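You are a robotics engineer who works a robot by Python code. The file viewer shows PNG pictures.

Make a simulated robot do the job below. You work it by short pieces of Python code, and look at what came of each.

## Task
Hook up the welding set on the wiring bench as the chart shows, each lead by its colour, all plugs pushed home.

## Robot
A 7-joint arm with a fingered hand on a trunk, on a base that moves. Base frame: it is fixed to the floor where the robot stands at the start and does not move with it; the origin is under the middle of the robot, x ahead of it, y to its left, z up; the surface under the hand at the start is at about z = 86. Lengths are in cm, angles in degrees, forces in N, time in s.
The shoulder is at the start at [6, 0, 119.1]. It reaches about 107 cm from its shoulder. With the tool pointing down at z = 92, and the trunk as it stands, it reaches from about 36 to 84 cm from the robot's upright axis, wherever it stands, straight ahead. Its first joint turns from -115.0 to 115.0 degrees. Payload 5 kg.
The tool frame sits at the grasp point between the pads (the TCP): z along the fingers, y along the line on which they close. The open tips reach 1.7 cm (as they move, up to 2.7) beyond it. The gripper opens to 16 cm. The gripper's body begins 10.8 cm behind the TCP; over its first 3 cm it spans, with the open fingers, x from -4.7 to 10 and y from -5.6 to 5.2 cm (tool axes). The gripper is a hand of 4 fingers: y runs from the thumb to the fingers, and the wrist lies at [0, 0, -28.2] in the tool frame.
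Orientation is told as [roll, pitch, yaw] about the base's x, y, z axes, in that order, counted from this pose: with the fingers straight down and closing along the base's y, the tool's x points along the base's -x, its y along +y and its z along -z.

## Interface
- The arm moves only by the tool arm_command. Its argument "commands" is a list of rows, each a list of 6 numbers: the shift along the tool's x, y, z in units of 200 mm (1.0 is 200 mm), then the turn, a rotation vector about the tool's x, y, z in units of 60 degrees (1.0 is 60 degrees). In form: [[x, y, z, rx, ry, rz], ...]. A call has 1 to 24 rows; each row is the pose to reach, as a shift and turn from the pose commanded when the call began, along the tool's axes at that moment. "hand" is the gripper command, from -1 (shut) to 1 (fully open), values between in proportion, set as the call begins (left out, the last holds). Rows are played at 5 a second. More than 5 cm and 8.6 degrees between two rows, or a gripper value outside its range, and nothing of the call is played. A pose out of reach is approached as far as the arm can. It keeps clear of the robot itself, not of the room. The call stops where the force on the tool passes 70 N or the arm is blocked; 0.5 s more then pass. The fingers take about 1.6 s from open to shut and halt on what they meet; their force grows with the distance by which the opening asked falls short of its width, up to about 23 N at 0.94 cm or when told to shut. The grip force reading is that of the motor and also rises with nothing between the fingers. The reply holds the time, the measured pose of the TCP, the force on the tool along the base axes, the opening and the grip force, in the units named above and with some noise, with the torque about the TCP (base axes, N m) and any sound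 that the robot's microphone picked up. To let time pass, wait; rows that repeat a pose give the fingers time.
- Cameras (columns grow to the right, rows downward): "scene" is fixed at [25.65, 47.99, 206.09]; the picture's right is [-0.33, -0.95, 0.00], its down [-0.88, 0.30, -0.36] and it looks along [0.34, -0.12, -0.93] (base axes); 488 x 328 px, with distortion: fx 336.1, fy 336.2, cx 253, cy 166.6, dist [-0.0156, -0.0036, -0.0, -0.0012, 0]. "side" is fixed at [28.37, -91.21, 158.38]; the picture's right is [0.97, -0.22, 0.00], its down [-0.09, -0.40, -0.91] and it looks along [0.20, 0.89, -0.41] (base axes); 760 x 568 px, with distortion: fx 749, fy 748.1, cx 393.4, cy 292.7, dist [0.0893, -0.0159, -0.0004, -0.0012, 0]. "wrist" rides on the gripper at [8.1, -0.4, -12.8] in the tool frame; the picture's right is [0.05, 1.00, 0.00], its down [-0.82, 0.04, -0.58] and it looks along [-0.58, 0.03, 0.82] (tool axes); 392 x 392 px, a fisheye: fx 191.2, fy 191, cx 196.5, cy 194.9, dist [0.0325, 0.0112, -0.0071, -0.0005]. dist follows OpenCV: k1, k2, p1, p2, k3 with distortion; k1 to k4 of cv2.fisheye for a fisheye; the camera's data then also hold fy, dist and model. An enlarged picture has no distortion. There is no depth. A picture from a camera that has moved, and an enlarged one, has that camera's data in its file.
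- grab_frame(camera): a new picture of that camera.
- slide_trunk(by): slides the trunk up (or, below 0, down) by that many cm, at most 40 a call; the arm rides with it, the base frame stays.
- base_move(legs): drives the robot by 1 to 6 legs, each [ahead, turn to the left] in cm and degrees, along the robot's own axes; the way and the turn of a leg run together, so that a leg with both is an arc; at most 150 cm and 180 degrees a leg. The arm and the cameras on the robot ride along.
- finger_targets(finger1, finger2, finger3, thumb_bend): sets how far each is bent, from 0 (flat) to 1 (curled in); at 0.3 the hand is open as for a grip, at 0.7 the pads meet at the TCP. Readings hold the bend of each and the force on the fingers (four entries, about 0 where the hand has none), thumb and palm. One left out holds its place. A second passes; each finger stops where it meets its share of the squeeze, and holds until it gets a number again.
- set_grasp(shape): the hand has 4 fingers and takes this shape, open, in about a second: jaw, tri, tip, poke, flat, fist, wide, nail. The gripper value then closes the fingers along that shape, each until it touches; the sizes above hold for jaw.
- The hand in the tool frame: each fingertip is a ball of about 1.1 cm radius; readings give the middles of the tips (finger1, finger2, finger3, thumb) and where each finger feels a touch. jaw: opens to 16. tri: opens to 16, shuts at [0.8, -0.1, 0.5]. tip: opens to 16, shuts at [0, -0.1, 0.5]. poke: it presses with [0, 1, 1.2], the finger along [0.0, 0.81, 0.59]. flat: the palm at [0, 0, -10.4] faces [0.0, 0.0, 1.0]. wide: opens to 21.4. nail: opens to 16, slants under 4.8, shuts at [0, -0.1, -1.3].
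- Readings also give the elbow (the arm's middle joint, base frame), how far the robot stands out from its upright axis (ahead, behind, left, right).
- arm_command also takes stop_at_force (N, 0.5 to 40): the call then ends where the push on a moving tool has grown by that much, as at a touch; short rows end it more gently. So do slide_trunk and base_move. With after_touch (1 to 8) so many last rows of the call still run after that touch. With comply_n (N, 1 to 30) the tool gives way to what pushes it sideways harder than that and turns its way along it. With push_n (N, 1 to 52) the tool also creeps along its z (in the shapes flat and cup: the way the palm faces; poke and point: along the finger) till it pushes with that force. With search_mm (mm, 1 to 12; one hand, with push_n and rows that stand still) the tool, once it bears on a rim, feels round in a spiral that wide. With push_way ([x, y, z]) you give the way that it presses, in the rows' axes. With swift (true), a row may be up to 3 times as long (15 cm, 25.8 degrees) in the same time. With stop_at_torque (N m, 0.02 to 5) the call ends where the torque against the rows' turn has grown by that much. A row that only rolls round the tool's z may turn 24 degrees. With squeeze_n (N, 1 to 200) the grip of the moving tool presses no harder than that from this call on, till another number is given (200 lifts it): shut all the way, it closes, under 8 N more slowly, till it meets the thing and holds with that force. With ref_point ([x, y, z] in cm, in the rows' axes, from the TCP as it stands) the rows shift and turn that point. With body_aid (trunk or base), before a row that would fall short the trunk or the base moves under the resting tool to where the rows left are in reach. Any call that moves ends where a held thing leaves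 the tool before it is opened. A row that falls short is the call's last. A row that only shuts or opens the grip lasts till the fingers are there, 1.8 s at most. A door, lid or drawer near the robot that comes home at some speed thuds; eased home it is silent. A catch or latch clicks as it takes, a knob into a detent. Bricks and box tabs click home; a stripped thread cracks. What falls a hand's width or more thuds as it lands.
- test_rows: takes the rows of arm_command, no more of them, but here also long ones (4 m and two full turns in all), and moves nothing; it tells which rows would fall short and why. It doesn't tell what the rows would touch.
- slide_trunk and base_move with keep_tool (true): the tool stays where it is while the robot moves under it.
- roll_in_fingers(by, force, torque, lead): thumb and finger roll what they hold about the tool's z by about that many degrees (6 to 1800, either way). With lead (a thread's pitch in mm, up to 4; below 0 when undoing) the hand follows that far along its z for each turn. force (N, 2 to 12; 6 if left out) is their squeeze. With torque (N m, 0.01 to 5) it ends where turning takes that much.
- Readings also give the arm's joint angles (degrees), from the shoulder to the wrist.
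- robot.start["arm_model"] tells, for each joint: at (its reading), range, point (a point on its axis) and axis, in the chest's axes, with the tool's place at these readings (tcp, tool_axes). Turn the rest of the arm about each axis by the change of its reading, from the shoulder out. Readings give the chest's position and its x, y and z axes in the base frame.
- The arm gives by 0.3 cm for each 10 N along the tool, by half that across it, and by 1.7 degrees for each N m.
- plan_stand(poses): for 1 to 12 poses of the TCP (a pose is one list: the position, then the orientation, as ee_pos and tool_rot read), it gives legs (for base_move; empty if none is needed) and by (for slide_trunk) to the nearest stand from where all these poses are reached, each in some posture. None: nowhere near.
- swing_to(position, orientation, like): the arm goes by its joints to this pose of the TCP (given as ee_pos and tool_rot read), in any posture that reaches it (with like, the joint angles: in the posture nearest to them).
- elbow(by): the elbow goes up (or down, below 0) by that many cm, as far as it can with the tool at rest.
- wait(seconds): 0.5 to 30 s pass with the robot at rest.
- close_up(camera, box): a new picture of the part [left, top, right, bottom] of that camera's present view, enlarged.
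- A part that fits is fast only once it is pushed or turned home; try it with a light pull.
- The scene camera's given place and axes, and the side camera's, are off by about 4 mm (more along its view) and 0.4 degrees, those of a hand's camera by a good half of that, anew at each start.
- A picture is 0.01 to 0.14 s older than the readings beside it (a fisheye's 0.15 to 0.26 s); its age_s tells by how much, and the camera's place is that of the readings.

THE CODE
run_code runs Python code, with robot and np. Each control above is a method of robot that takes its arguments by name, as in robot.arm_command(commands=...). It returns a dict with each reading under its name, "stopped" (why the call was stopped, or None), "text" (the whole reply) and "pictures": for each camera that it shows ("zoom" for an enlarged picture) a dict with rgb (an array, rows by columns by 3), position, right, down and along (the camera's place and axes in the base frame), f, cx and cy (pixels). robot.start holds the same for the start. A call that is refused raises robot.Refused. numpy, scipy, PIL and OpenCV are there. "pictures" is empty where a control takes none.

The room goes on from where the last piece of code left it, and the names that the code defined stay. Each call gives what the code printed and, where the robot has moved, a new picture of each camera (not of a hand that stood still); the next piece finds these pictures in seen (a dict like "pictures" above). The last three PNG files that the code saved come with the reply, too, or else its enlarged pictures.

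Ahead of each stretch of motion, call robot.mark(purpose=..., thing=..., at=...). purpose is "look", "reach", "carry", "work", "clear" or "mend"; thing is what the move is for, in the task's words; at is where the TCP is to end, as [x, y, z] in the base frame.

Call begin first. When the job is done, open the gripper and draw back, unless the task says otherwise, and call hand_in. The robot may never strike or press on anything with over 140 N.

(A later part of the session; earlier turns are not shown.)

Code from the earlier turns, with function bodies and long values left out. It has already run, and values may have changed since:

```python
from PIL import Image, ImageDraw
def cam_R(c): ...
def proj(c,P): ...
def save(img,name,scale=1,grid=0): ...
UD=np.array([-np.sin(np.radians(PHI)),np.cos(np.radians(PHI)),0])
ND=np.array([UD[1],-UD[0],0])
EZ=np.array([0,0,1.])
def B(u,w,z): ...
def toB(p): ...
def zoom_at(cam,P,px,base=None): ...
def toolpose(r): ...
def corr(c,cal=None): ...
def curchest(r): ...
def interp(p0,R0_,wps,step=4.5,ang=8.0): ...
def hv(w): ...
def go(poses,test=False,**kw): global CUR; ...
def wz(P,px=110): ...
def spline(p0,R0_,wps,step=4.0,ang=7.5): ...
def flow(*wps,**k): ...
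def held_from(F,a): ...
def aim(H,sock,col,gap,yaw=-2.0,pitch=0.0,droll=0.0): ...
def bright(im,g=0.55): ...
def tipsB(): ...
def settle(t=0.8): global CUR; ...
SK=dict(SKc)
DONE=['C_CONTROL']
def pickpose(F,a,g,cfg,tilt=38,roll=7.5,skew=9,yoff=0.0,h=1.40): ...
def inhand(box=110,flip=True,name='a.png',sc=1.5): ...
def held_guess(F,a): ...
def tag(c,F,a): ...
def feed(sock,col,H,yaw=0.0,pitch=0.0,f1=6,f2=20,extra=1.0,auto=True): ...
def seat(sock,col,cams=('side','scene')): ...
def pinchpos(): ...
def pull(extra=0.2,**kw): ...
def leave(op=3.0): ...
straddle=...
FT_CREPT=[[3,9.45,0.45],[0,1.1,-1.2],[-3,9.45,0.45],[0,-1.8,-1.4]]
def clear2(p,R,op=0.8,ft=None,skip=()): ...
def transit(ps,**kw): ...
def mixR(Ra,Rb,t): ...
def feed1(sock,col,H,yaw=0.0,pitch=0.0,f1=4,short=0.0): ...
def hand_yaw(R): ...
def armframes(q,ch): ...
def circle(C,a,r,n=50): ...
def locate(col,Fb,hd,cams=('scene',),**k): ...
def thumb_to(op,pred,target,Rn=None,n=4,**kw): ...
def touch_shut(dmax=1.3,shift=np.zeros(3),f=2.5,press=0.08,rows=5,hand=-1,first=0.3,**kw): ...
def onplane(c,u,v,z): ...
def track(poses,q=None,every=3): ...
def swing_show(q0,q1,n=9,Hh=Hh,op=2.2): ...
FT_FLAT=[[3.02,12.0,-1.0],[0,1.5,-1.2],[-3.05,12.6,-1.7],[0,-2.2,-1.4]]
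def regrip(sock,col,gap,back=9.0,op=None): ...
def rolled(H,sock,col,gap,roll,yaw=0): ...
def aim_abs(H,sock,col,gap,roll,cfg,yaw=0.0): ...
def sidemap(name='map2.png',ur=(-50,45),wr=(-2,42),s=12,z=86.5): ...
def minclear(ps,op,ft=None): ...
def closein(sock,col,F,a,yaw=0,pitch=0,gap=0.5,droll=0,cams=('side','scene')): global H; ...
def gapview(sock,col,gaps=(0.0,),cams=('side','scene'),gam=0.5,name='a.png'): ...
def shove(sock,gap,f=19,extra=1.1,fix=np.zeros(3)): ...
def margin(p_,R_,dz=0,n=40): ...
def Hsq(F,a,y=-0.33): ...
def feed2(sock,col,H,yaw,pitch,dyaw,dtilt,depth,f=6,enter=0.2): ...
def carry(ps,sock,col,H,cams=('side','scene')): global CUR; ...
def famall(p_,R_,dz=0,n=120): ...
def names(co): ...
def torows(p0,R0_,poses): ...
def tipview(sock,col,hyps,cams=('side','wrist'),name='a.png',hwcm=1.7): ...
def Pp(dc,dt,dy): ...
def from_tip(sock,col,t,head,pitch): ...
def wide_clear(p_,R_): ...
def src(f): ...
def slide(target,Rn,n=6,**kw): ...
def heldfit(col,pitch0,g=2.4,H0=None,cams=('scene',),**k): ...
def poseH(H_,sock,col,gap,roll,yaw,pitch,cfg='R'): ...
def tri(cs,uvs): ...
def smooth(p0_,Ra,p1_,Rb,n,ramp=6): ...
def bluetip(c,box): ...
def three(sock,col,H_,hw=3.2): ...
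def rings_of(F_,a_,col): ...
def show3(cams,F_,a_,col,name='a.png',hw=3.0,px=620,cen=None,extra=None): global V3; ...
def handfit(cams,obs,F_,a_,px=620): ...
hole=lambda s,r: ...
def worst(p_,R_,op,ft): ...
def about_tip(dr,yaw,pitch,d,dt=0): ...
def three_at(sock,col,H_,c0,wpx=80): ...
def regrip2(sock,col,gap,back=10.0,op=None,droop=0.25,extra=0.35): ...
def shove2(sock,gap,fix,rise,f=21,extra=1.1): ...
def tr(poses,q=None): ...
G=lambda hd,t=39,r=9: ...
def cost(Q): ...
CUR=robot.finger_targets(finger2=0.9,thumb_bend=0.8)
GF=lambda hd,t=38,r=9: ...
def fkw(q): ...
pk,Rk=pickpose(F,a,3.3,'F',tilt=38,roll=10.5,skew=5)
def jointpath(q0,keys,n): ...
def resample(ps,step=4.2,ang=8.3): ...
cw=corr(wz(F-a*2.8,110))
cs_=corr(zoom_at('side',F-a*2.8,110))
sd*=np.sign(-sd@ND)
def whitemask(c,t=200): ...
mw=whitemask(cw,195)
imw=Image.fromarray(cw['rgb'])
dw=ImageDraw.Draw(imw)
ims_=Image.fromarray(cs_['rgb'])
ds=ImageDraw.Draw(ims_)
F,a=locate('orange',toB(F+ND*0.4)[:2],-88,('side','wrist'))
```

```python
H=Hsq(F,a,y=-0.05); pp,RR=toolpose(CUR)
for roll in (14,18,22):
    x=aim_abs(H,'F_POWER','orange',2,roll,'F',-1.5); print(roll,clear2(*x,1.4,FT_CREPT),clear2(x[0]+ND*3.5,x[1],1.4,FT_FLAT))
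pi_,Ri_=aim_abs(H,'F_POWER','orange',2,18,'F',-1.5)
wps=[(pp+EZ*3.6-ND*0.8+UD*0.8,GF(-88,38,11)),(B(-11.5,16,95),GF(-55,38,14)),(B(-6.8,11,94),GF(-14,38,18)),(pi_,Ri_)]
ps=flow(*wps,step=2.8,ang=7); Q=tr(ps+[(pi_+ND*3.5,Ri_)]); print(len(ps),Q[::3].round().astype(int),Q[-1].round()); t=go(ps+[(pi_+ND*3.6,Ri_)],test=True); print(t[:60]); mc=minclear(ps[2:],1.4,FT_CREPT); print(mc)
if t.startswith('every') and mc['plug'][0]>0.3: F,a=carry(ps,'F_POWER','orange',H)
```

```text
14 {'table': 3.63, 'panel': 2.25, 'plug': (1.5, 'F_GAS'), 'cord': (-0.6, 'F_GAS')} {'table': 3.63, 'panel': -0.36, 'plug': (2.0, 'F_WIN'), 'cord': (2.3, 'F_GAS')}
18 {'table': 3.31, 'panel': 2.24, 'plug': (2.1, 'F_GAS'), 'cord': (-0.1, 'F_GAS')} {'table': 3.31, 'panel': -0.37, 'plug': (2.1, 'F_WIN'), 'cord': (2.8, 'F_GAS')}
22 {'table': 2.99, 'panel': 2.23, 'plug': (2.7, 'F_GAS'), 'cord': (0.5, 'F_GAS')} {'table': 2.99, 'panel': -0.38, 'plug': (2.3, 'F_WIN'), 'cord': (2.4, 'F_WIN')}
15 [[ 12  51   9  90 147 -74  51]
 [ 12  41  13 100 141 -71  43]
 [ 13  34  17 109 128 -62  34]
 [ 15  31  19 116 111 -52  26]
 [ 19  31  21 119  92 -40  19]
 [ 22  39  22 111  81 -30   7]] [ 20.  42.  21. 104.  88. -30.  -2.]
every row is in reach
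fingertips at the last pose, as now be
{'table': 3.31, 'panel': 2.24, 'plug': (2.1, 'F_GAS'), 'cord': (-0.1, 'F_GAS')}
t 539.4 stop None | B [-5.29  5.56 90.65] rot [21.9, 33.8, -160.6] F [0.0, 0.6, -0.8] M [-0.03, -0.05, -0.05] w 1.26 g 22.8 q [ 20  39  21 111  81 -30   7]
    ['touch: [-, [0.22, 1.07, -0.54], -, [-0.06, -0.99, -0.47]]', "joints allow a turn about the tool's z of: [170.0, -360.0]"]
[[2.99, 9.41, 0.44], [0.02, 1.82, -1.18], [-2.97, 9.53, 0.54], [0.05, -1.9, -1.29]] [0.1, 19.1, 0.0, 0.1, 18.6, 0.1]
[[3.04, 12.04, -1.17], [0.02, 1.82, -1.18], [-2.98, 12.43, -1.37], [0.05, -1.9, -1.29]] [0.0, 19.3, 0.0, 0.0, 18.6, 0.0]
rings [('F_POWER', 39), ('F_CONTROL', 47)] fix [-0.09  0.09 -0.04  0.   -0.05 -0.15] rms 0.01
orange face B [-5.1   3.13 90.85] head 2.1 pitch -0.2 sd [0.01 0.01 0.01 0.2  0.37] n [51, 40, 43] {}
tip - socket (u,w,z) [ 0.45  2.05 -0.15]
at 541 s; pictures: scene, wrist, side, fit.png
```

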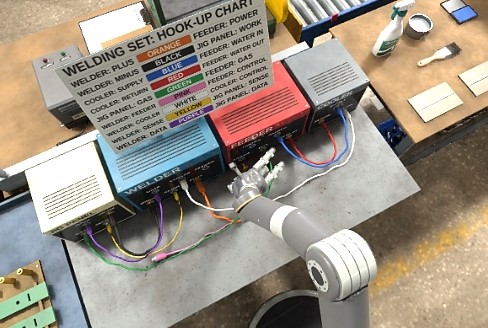

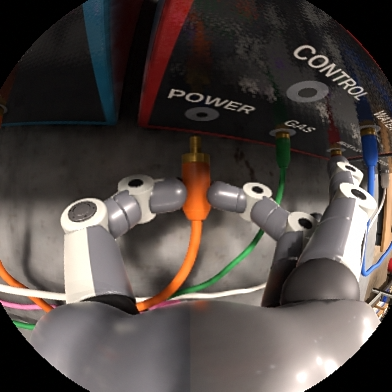

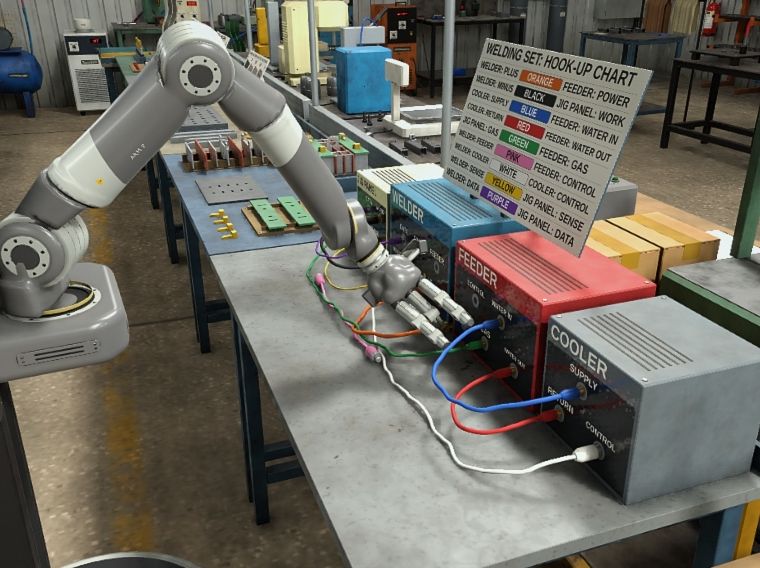

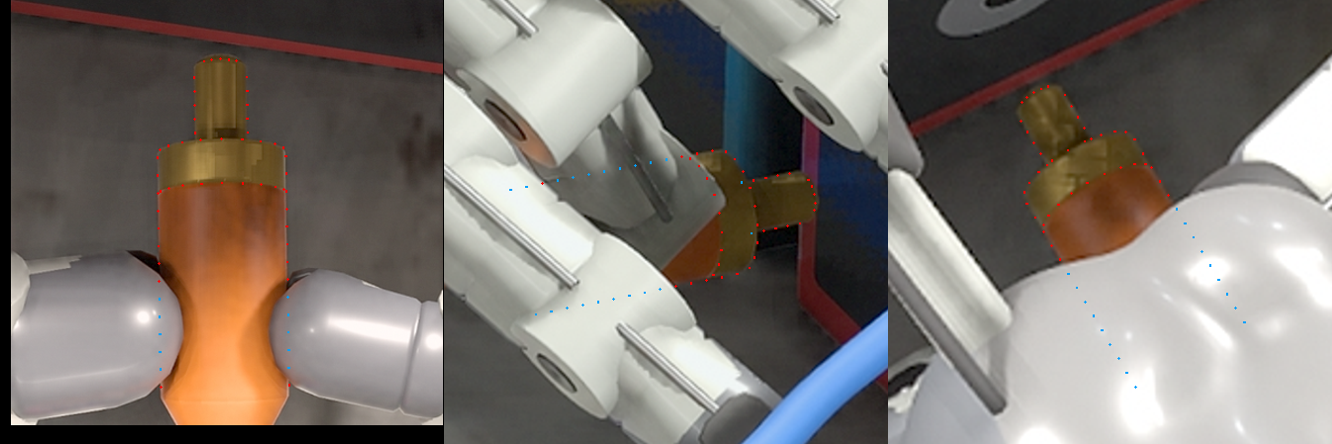

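```python
F,a=closein('F_POWER','orange',F,a,yaw=-1.0,pitch=0.3,gap=0.5)
print(clear2(*aim(held_from(F,a),'F_POWER','orange',-1.5,yaw=-1.0),1.5,CUR['fingertips']))
```

```text
H (array([ 2.1 , -0.26,  0.98]), array([ 0.81, -0.06,  0.58])) at the catch {'table': 3.24, 'panel': 0.73, 'plug': (1.9, 'F_WIN'), 'cord': (2.6, 'F_GAS')} 4.4
t 541.5 stop None | B [-5.64  3.84 90.63] rot [22.1, 34.5, -163.5] F [-0.2, -0.3, -0.6] M [0.03, -0.05, -0.04] w 12.89 g 18.6 q [ 20  41  21 107  86 -32   5]
    ['touch: [-, [0.26, 1.1, -0.59], -, [0.0, -0.99, -0.46]]', "joints allow a turn about the tool's z of: [160.0, -180.0]"]
rings [('F_POWER', 50), ('F_CONTROL', 71)] fix [-0.13  0.08 -0.07  0.08 -0.19 -0.42] rms 0.011
orange face B [-5.48  1.53 91.07] head -0.7 pitch 0.3 sd [0.01 0.01 0.01 0.26 0.42] n [51, 45, 42] {}
tip - socket (u,w,z) [0.   0.45 0.08]
{'table': 3.31, 'panel': 0.54, 'plug': (1.7, 'F_WIN'), 'cord': (2.7, 'F_WIN')}
at 542 s; pictures: scene, wrist, side, fit.png
```

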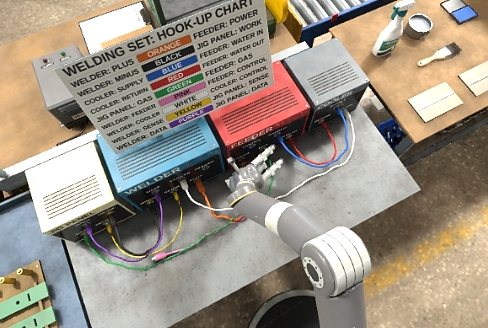

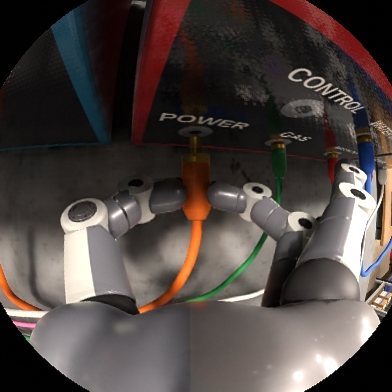

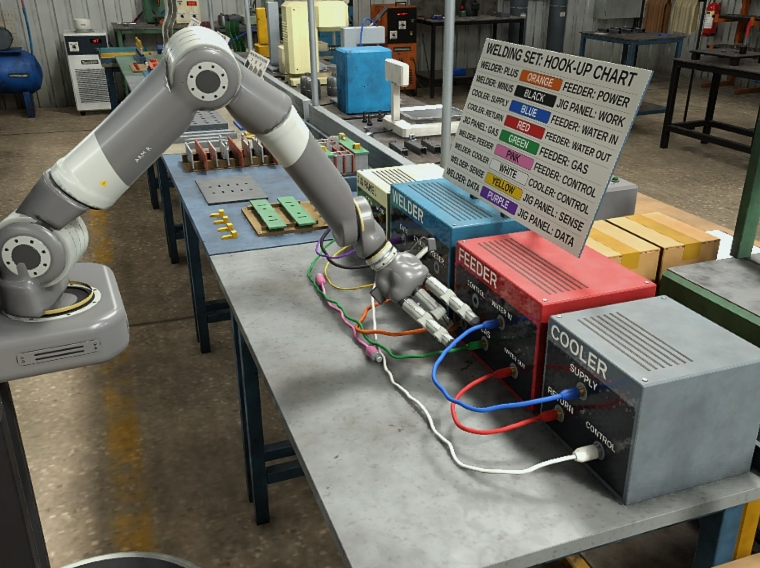

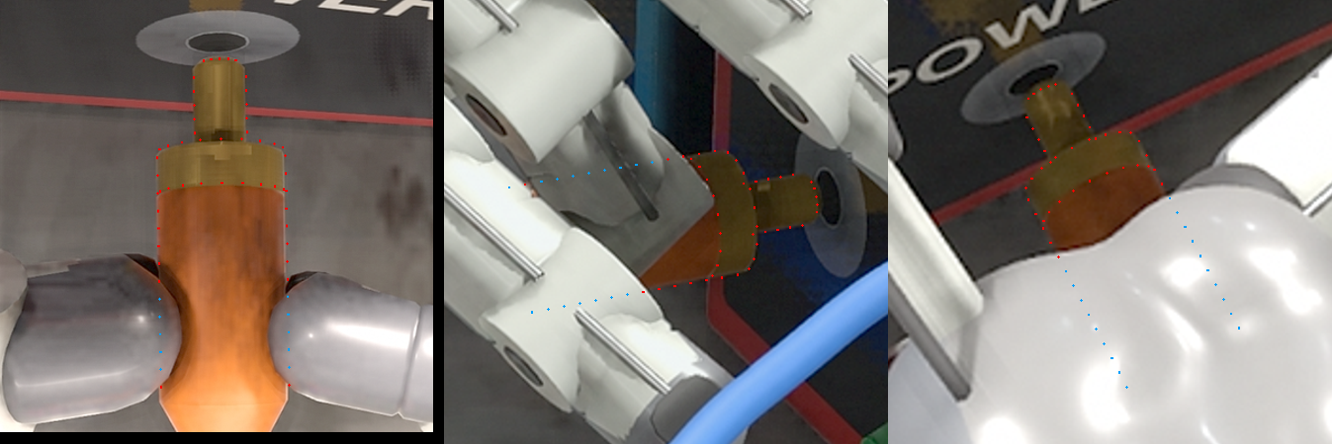

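```python
H=held_from(F,a); robot.mark(purpose='work',thing='orange plug into F_POWER',at=(toolpose(CUR)[0]+ND*1.95).tolist())
heard,left=feed('F_POWER','orange',H,yaw=-0.7,pitch=0.3,f1=6,f2=18,extra=1.0)
settle(0.2); F0=SK['F_POWER']; cen=F0-ND*1.8
cams3=three_at('F_POWER','orange',held_from(F0,ND),cen,90); show3(cams3,F0,ND,'orange',cen=cen,hw=3.4)
```

```text
t 543.8 stop stopped in row 9: the force on the tool changed by as much as was asked; the commanded pose now lies on the row's line, as far along as the tool got | B [-5.6   2.82 90.89] rot [22.1, 34.5, -163.4] F [2.5, -0.2, -0.9] M [0.0, 0.0, -0.03] w 12.9 g 18.4 q [ 19  42  20 105  88 -32   4]
    ['touch: [-, [0.04, 1.13, -0.48], -, [-0.01, -1.01, -0.52]]', "joints allow a turn about the tool's z of: [170.0, -170.0]", "stopped in row 9: the force on the tool changed by as much as was asked; the commanded pose now lies on the row's line, as far along as the tool got"]
left to home 0.84 [0.0, 19.2, 0.0, 0.0, 18.0, 0.0]
t 546.4 stop None | B [-5.5   1.48 90.82] rot [22.0, 34.3, -163.3] F [-10.1, 0.2, 3.0] M [-0.01, 0.02, 0.08] w 12.87 g 20.6 q [ 19  43  20 102  91 -32  -1]
    ['touch: [-, [-0.23, 1.12, -0.25], -, [0.0, -0.95, -0.14]]', "joints allow a turn about the tool's z of: [170.0, -170.0]"]
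left to home -0.49 snap False [0.2, 20.4, 0.1, 0.0, 20.4, 0.0] [[2.99, 12.24, -1.27], [0.02, 1.82, -1.18], [-3.03, 12.36, -1.44], [0.01, -1.93, -1.41]]
rings [('F_POWER', 33), ('F_CONTROL', 71)] fix [-0.06  0.06 -0.06 -0.01 -0.16 -0.14] rms 0.011
at 546 s; pictures: scene, wrist, side, a.png
```

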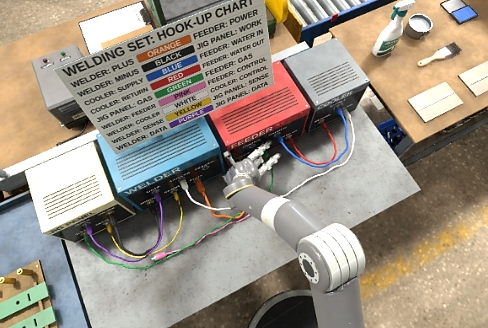

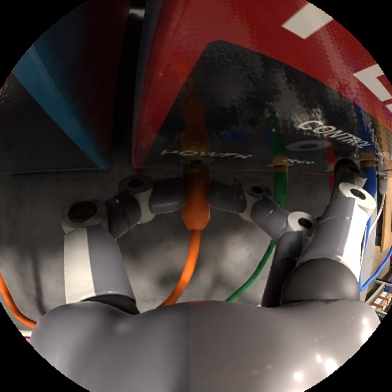

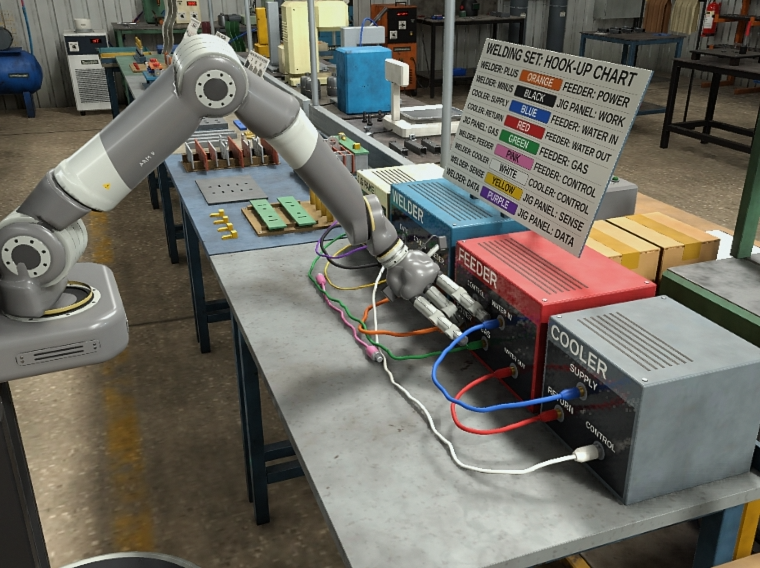

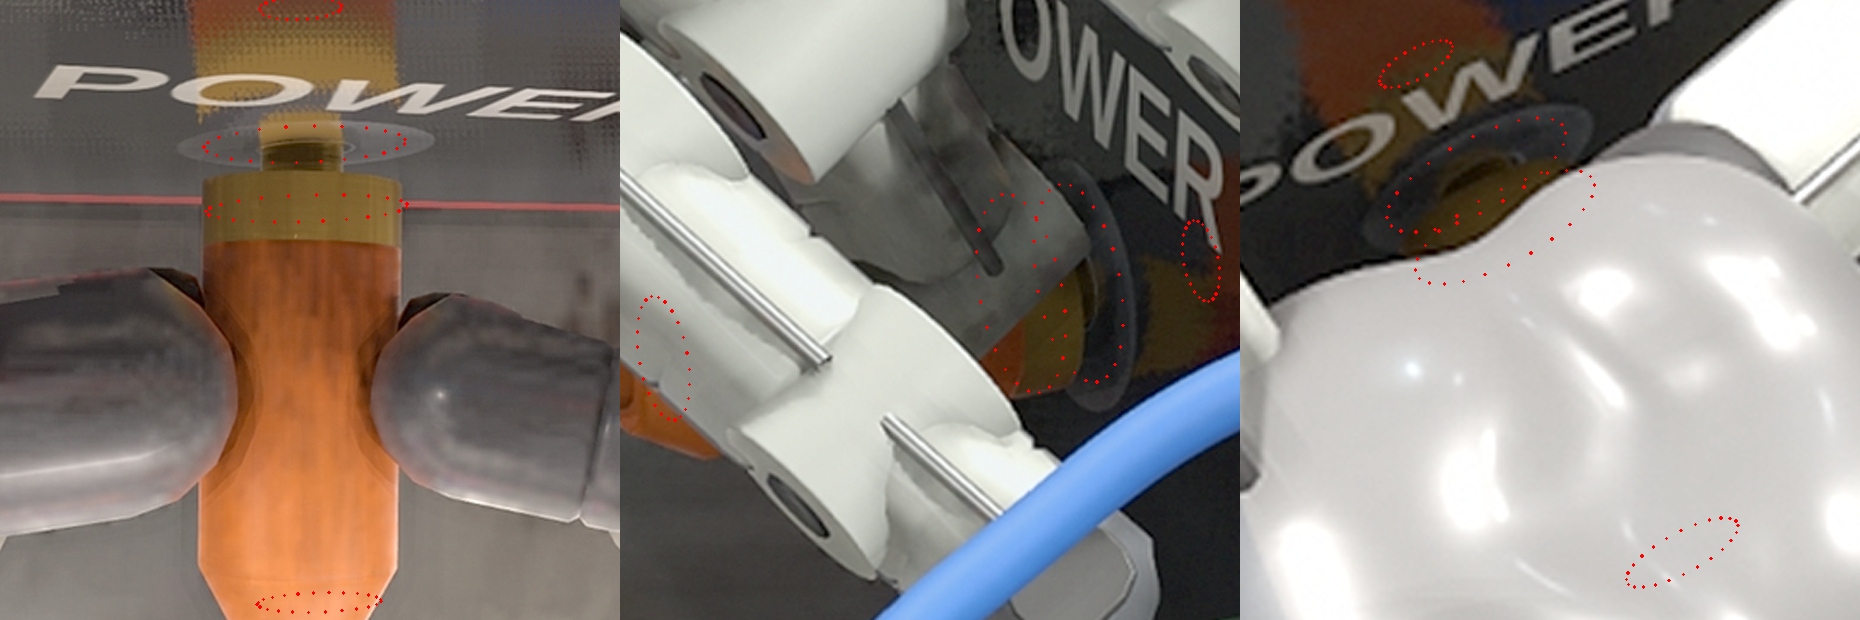

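```python
robot.mark(purpose='work',thing='orange plug home in F_POWER',at=(toolpose(CUR)[0]-ND*1.5).tolist())
regrip('F_POWER','orange',0.5,back=10,op=3.3)
F0=SK['F_POWER']-ND*0.5; cen=SK['F_POWER']-ND*3.2
cams3=three_at('F_POWER','orange',held_from(F0,ND),cen,100); show3(cams3,F0,ND,'orange',cen=cen,hw=3.8)
```

```text
home clearance {'table': 2.83, 'panel': 1.43, 'plug': (1.7, 'F_GAS'), 'cord': (-0.4, 'F_GAS')} 10.0
t 548.2 stop None | B [-6.41  3.95 90.23] rot [22.1, 36.5, -168.9] F [-0.4, -0.2, 0.4] M [0.0, 0.02, -0.02] w 3.26 g 0.1 q [ 17  42  19 107  85 -36  14]
    ["joints allow a turn about the tool's z of: [160.0, -180.0]"]
pinch - axis [ 0.05  5.07 -0.07]
rings [('F_POWER', 40), ('F_CONTROL', 66)] fix [ 0.03 -0.   -0.02  0.06 -0.06 -0.11] rms 0.01
at 548 s; pictures: scene, wrist, side, a.png
```

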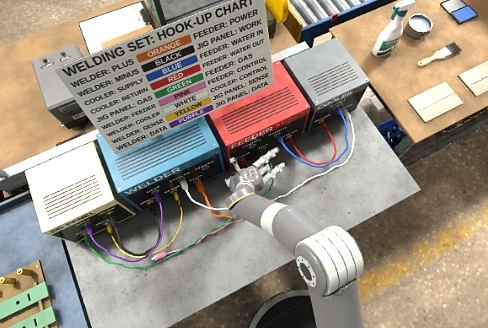

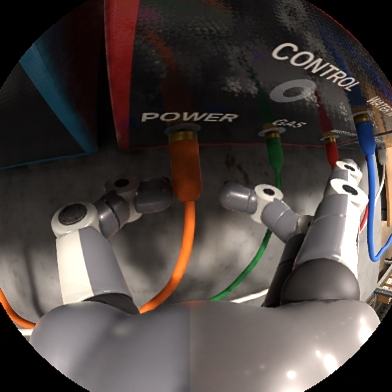

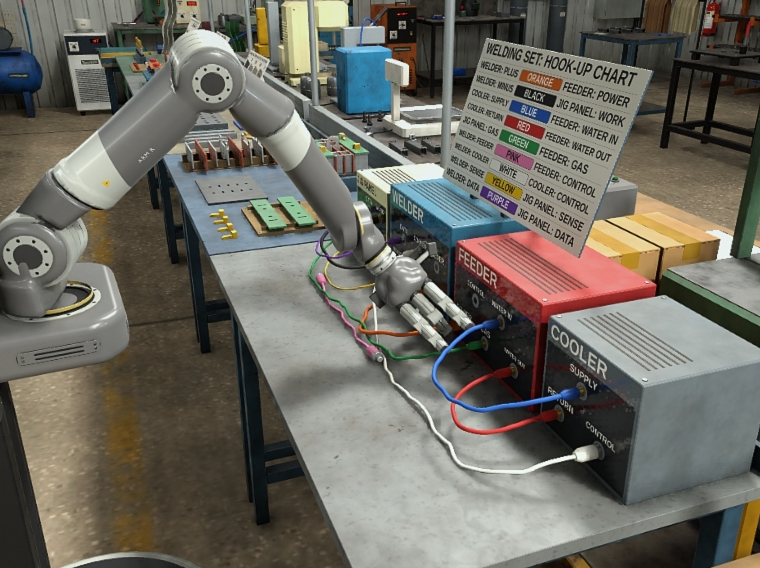

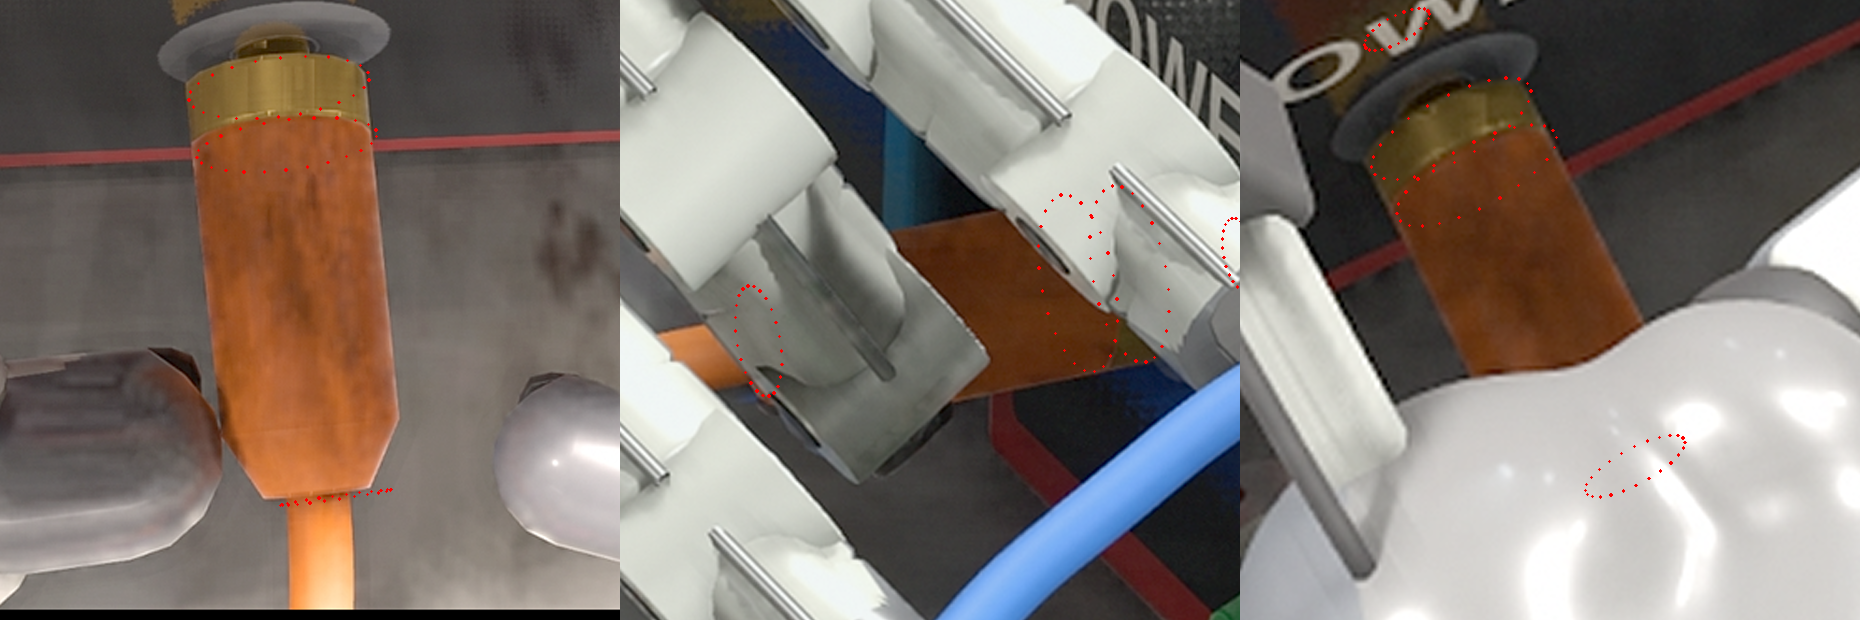

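```python
sn=shove2('F_POWER',0.5,UD*0.1-EZ*0.08,EZ*0.15-UD*0.08,f=23,extra=1.25); print(sn)
if sn:
    robot.mark(purpose='work',thing='orange plug (light pull to check)',at=(toolpose(CUR)[0]-ND*0.5).tolist()); pull(0.3)
settle(0.2); F0=SK['F_POWER']; cen=F0-ND*2.4
cams3=three_at('F_POWER','orange',held_from(F0,ND),cen,100); show3(cams3,F0,ND,'orange',cen=cen,hw=3.8)
sidemap('map2.png',ur=(-30,45),s=14)
```

```text
t 553.0 stop stopped in row 15: the force on the tool changed by as much as was asked; the commanded pose now lies on the row's line, as far along as the tool got | B [-6.25  3.35 90.15] rot [21.9, 36.2, -168.5] F [-6.5, -0.4, -0.5] M [0.01, -0.01, 0.07] w 1.14 g 22.0 q [ 17  42  18 106  86 -35  12]
    ['touch: [-, [0.18, 0.6, -1.06], -, [0.3, -1.49, -1.0]]', "joints allow a turn about the tool's z of: [160.0, -180.0]", 'heard: snap', "stopped in row 15: the force on the tool changed by as much as was asked; the commanded pose now lies on the row's line, as far along as the tool got"]
went [ 0.07 -0.61  0.1 ] [0.0, 22.3, 0.0, 0.1, 21.8, 0.0] [[3.03, 10.26, 0.23], [0.05, 1.33, -1.23], [-2.94, 9.72, 0.42], [0.02, -2.4, -1.38]]
True
t 553.9 stop None | B [-6.23  3.4  90.2 ] rot [21.9, 36.2, -169.0] F [6.0, 2.0, -1.4] M [-0.05, 0.06, -0.03] w 1.01 g 22.7 q [ 17  42  18 106  87 -35  13]
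    ['mean force: [6.22, 1.73, -1.11]', 'touch: [-, [0.13, 0.51, -0.91], -, [0.28, -1.52, -0.95]]', "joints allow a turn about the tool's z of: [160.0, -180.0]"]
pull: went [0.02 0.05 0.05] [0.1, 17.2, 0.0, 0.1, 20.2, 0.1] [0.18, 0.74, 0.24, 0.54]
rings [('F_POWER', 31), ('F_CONTROL', 72)] fix [-0.08  0.1  -0.06 -0.   -0.19 -0.22] rms 0.009
at 554 s; pictures: scene, wrist, side, a.png, map2.png
```

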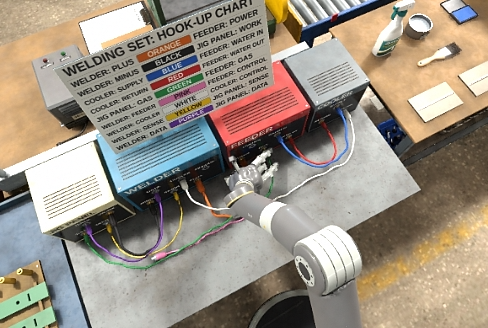

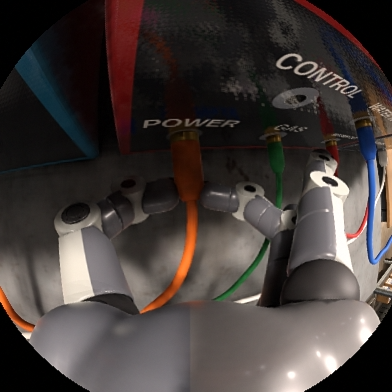

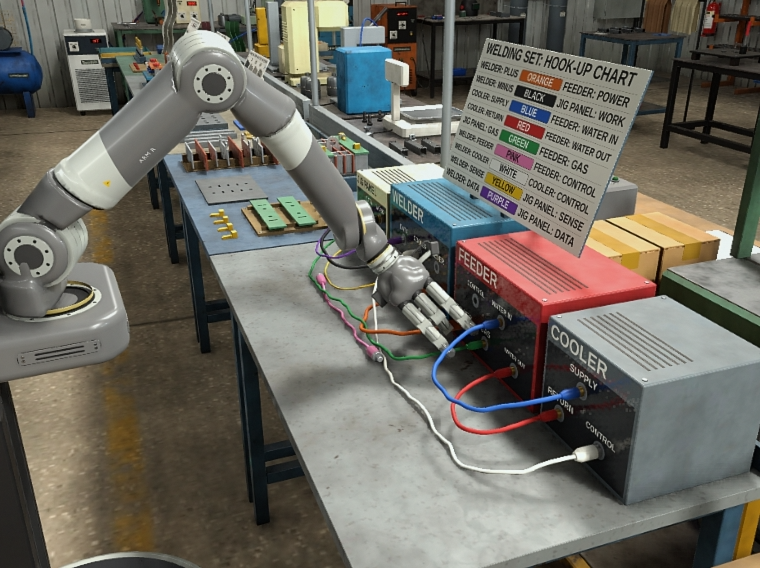

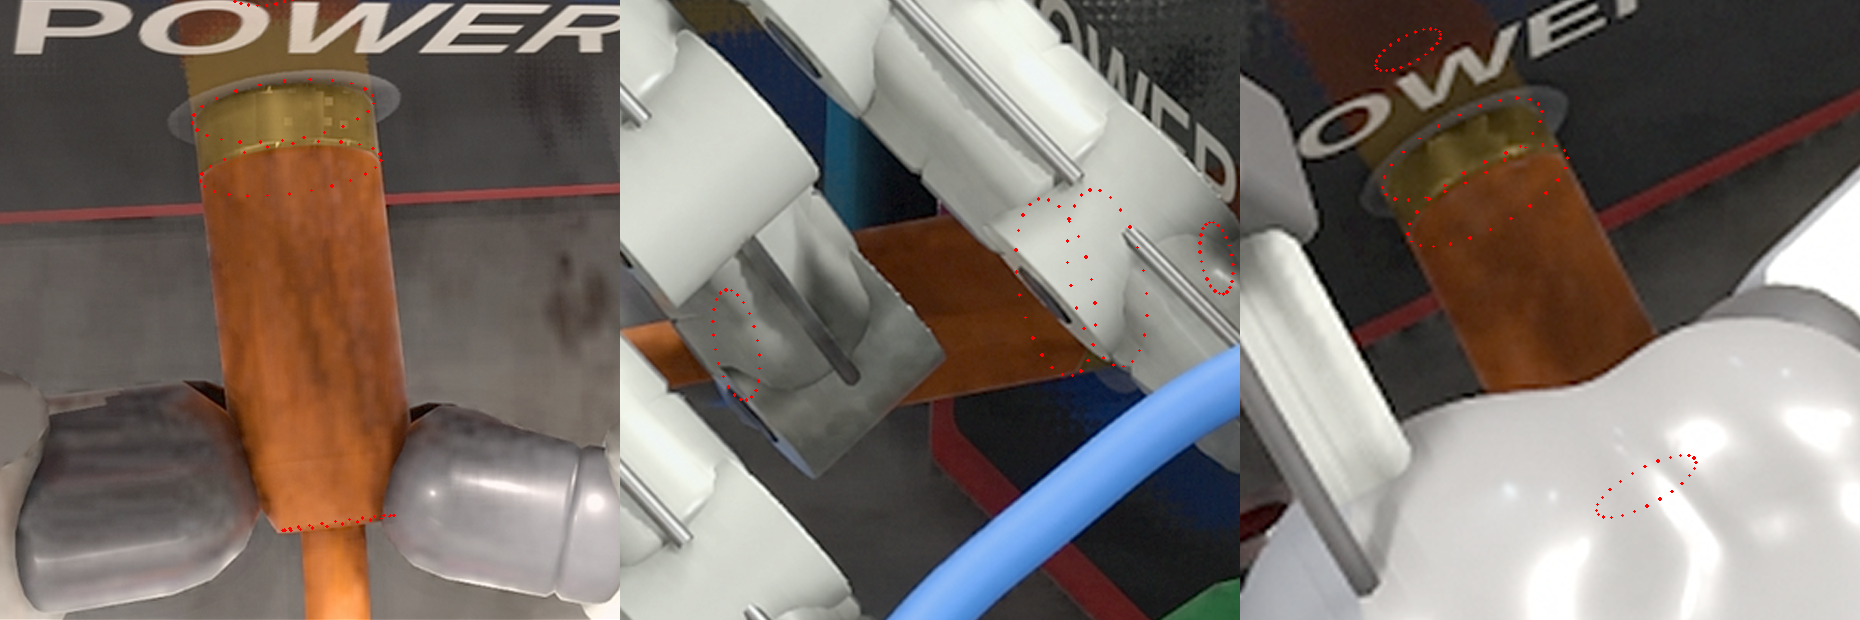

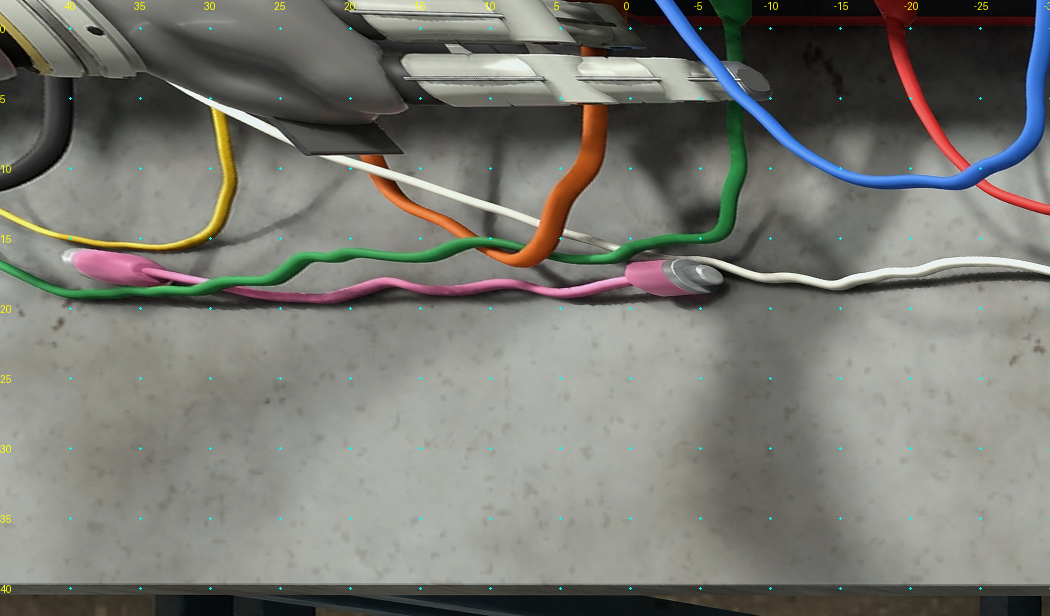

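```python
DONE.append('F_POWER')
zs=corr(zoom_at('side',B(-2,16,87.5),130)); save(bright(zs['rgb'],0.75),'b.png',1.5)
zl=corr(zoom_at('scene',B(28,16,87.5),110)); save(bright(zl['rgb'],0.75),'c.png',2)
F,a=locate('pink',(-6.0,17.8),-86,('side',))
```

```text
pink face B [-6.33 17.95 87.05] head -85.3 pitch 0.1 sd [0.01 0.05 0.02 0.49 0.5 ] n [60] {}
at 554 s; pictures: b.png, c.png, fit.png
```

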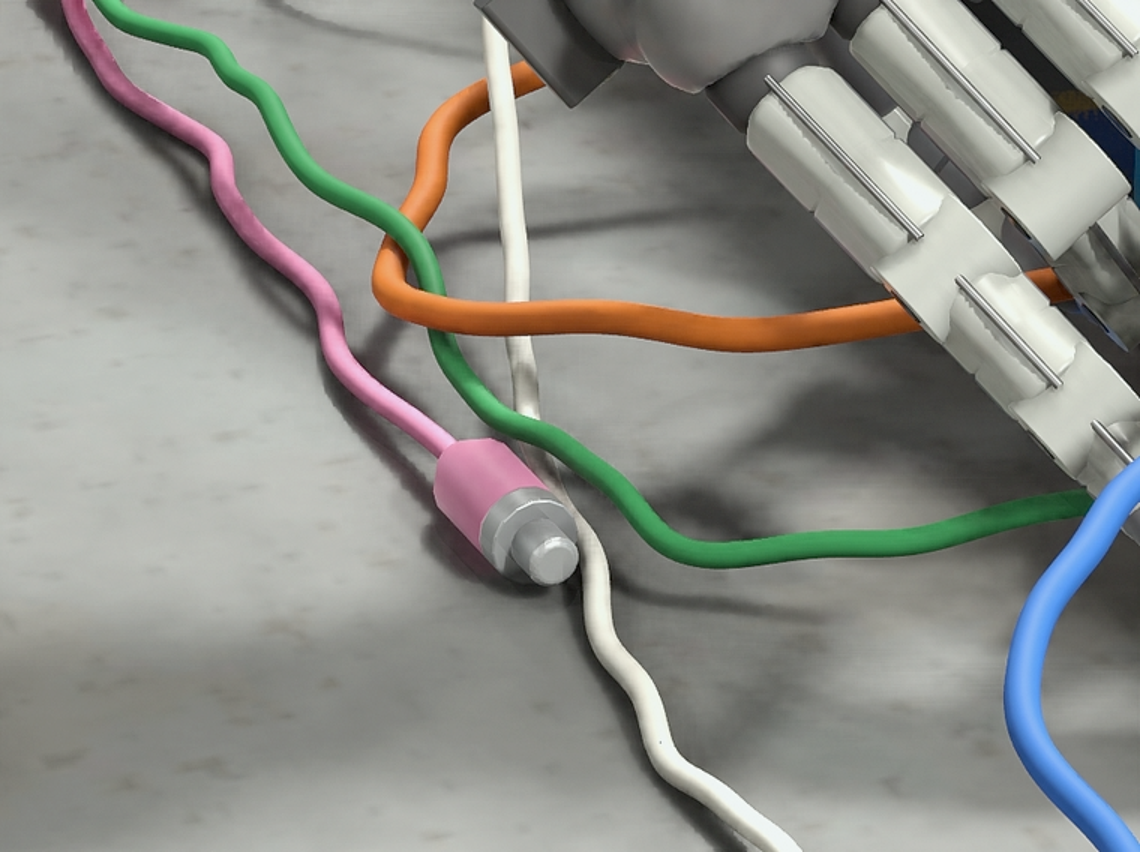

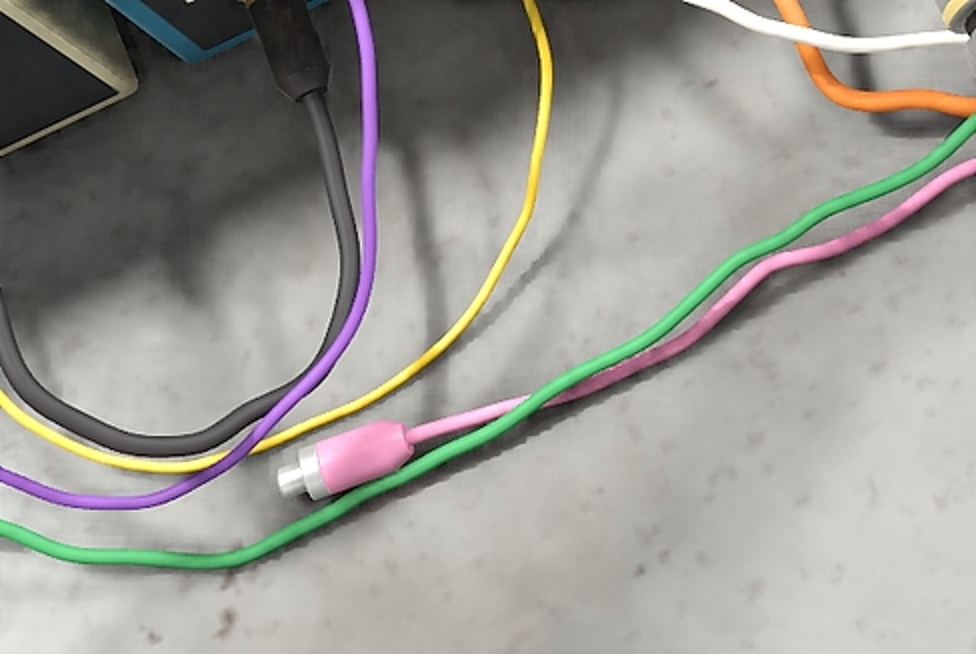

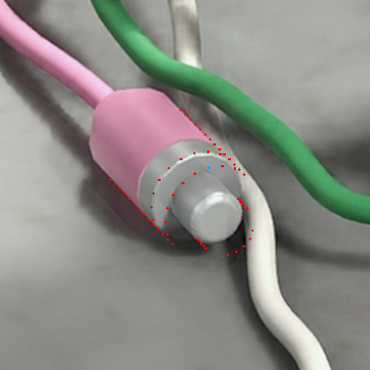

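```python
F,a=locate('pink',(-5.6,17.9),-85,('side',)); ch=curchest(CUR); print(toB(ch[0]))
pk,Rk=pickpose(F,a,2.8,'R',tilt=37,roll=11,skew=0); fw=np.cross(a,EZ); fw*=np.sign(-fw@ND); print(toB(pk),fw@UD,-fw@ND)
for nm,v in (('cam',[8.8,-0.4,-13.6]),('f1',[3,12.4,-1.4]),('f3',[-3,12.4,-1.4]),('f2',[0,2.7,-1.15]),('f2d',[0,4.9,-2]),('th',[0,-2.85,-1.35])): print(nm,toB(pk+Rk@np.array(v)).round(1))
print('pick'); famall(pk,Rk); Hg=(Rk.T@(F-pk),Rk.T@a)
for roll in (10,25,46):
    x=aim_abs(Hg,'F_CONTROL','pink',-0.6,roll,'R',1); print('ins',roll,clear2(*x,1.2,FT_FLAT)); famall(*x)
p,R=toolpose(CUR); hold=[(p,R)]*2; w0=(p-ND*1.6+EZ*2.7+UD*0.7,R)
hov=pk+fw*1.1+EZ*2.6
wps=[(B(-5.5,11,97.5),mixR(R,Rk,0.2)),(B(-4,18,98),mixR(R,Rk,0.7)),(hov+EZ*4,Rk),(hov,Rk)]
ps=spline(*w0,wps,step=3.5); Q=tr([w0]+ps); print(len(ps),Q[::3].round().astype(int),Q[-1].round(),minclear(ps,3.2))
```

```text
pink face B [-5.71 18.01 87.04] head -85.3 pitch -0.3 sd [0.01 0.06 0.03 0.63 0.78] n [61] {}
[  2.62  78.49 115.  ]
[-3.68 17.75 86.81] -0.08145511892053806 0.9966584194934316
cam [11.4 20.4 92.2]
f1 [ 0.6  5.8 88.5]
f3 [-4.3  6.  92. ]
f2 [-2.8 15.3 88.2]
f2d [-2.1 13.4 89.3]
th [-3.1 20.8 87.3]
pick
   [-83, 111, 57, 60, -52] [-54, 111, 4, 29, 0] [-37, 111, -34, 31, 30] [-29, 111, -48, 35, 39] [-19, 111, -60, 40, 46] [7, 111, -83, 54, 53] [14, 111, -88, 59, 53] [87, 111, 164, 159, -11]
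   [-81, 111, -94, -57, 160] [-57, 111, -154, -30, -172] [-53, 111, -164, -29, -164] [-25, 111, 146, -37, -120] [-12, 111, 135, -44, -109] [12, 111, 124, -58, -96] [29, 111, 119, -69, -90] [52, 111, 114, -91, -80]
ins 10 {'table': 11.06, 'panel': 0.11, 'plug': (2.7, 'F_WIN'), 'cord': (2.4, 'F_WIN')}
   [-15, 100, 63, 32, -172] [9, 100, 45, 21, -156] [14, 100, 39, 20, -151] [24, 100, 23, 17, -137] [30, 100, 9, 15, -125] [43, 100, -27, 16, -94] [51, 100, -49, 20, -78] [90, 100, -113, 61, -68]
   [-57, 100, -68, -60, 28] [-31, 100, -88, -41, 23] [-17, 100, -98, -33, 24] [3, 100, -117, -24, 31] [20, 100, -141, -18, 46] [30, 100, -163, -15, 63] [52, 100, 140, -20, 113] [79, 100, 107, -46, 141]
ins 25 {'table': 9.97, 'panel': 0.08, 'plug': (1.6, 'F_WIN'), 'cord': (0.6, 'F_WIN')}
   [-90, 96, 89, 120, 170] [-74, 96, 83, 99, 171] [-4, 96, 59, 44, -172] [15, 96, 48, 35, -162] [28, 96, 35, 29, -152] [41, 96, 16, 25, -135] [55, 96, -18, 24, -108] [92, 96, -98, 56, -74]
   [-50, 96, -63, -74, 37] [-29, 96, -79, -59, 32] [-16, 96, -89, -51, 31] [1, 96, -102, -42, 32] [17, 96, -116, -34, 36] [41, 96, -152, -25, 58] [60, 96, 161, -25, 95] [86, 96, 117, -48, 132]
ins 46 {'table': 8.54, 'panel': 1.48, 'plug': (1.9, 'F_WIN'), 'cord': (0.4, 'F_WIN')}
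   [-99, 89, 89, 157, 164] [-66, 89, 79, 117, 169] [9, 89, 54, 60, -171] [18, 89, 49, 55, -167] [26, 89, 43, 50, -162] [39, 90, 32, 43, -152] [63, 89, -9, 35, -121] [95, 89, -78, 54, -86]
   [-71, 89, -15, -122, 73] [-36, 89, -58, -89, 48] [-18, 89, -73, -76, 43] [-1, 90, -86, -65, 41] [18, 89, -103, -54, 42] [37, 89, -123, -44, 49] [58, 89, -160, -36, 70] [87, 89, 141, -47, 115]
16 [[ 17  42  18 106  87 -35  13]
 [ 20  29  22 114 104 -35 -16]
 [ 23  26  27 117 117 -41 -45]
 [ 24  25  31 118 125 -50 -66]
 [ 23  27  34 116 130 -60 -82]
 [ 20  34  34 115 127 -69 -93]] [ 17.  41.  31. 114. 121. -70. -91.] {'table': 2.45, 'panel': 5.69, 'plug': (3.0, 'F_POWER'), 'cord': (2.4, 'F_POWER')}
at 554 s; pictures: fit.png
```

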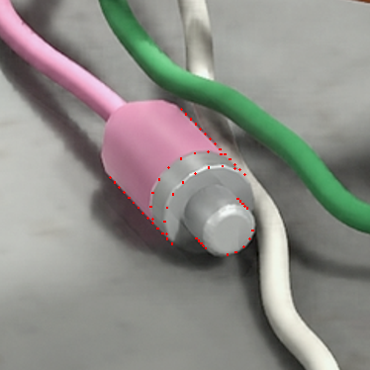

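```python
print(go([w0]+ps,test=True)[:60])
robot.mark(purpose='clear',thing='orange plug',at=w0[0].tolist())
go(hold+interp(p,R,[(*w0,1.6)]),hand=hv(3.2))
if not CUR['stopped']:
    robot.mark(purpose='reach',thing='pink plug',at=(pk+fw*1.1+EZ*0.55).tolist())
    transit(flow(*wps,step=3.5)); print(CUR['fingertips'],tipsB().round(2))
    settle(0.3); F,a=locate('pink',toB(F)[:2],-85,('scene','side')); straddle(F,a,'pink')
    zs=corr(zoom_at('side',B(-3,15,88.5),130)); save(bright(zs['rgb'],0.75),'b.png',1.3)
```

```text
every row is in reach
fingertips at the last pose, as now be
t 556.8 stop None | B [-5.5   5.24 92.91] rot [21.9, 36.3, -169.0] F [-0.6, -0.8, 0.7] M [0.0, -0.01, -0.01] w 3.18 g 0.0 q [ 17  37  19 110  90 -35  11]
    ["joints allow a turn about the tool's z of: [160.0, -180.0]"]
t 560.6 stop None | B [-3.88 19.14 89.54] rot [13.9, -36.3, -85.3] F [-0.2, -0.8, -0.1] M [0.01, -0.01, 0.03] w 3.18 g 0.0 q [ 17  41  31 114 121 -70 -90]
    ["joints allow a turn about the tool's z of: [300.0, -90.0]"]
[[2.99, 12.58, -1.43], [0.01, 2.76, -1.15], [-3.04, 12.19, -1.26], [-0.05, -2.92, -1.41]] [[ 0.36  6.97 91.32]
 [-2.98 16.67 90.97]
 [-4.62  7.63 94.69]
 [-3.33 22.28 90.11]]
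pink face B [-5.7  18.01 87.06] head -85.4 pitch -0.2 sd [0.01 0.01 0.01 0.39 0.5 ] n [50, 61] {}
at 561 s; pictures: scene, wrist, side, fit.png, a.png, b.png
```

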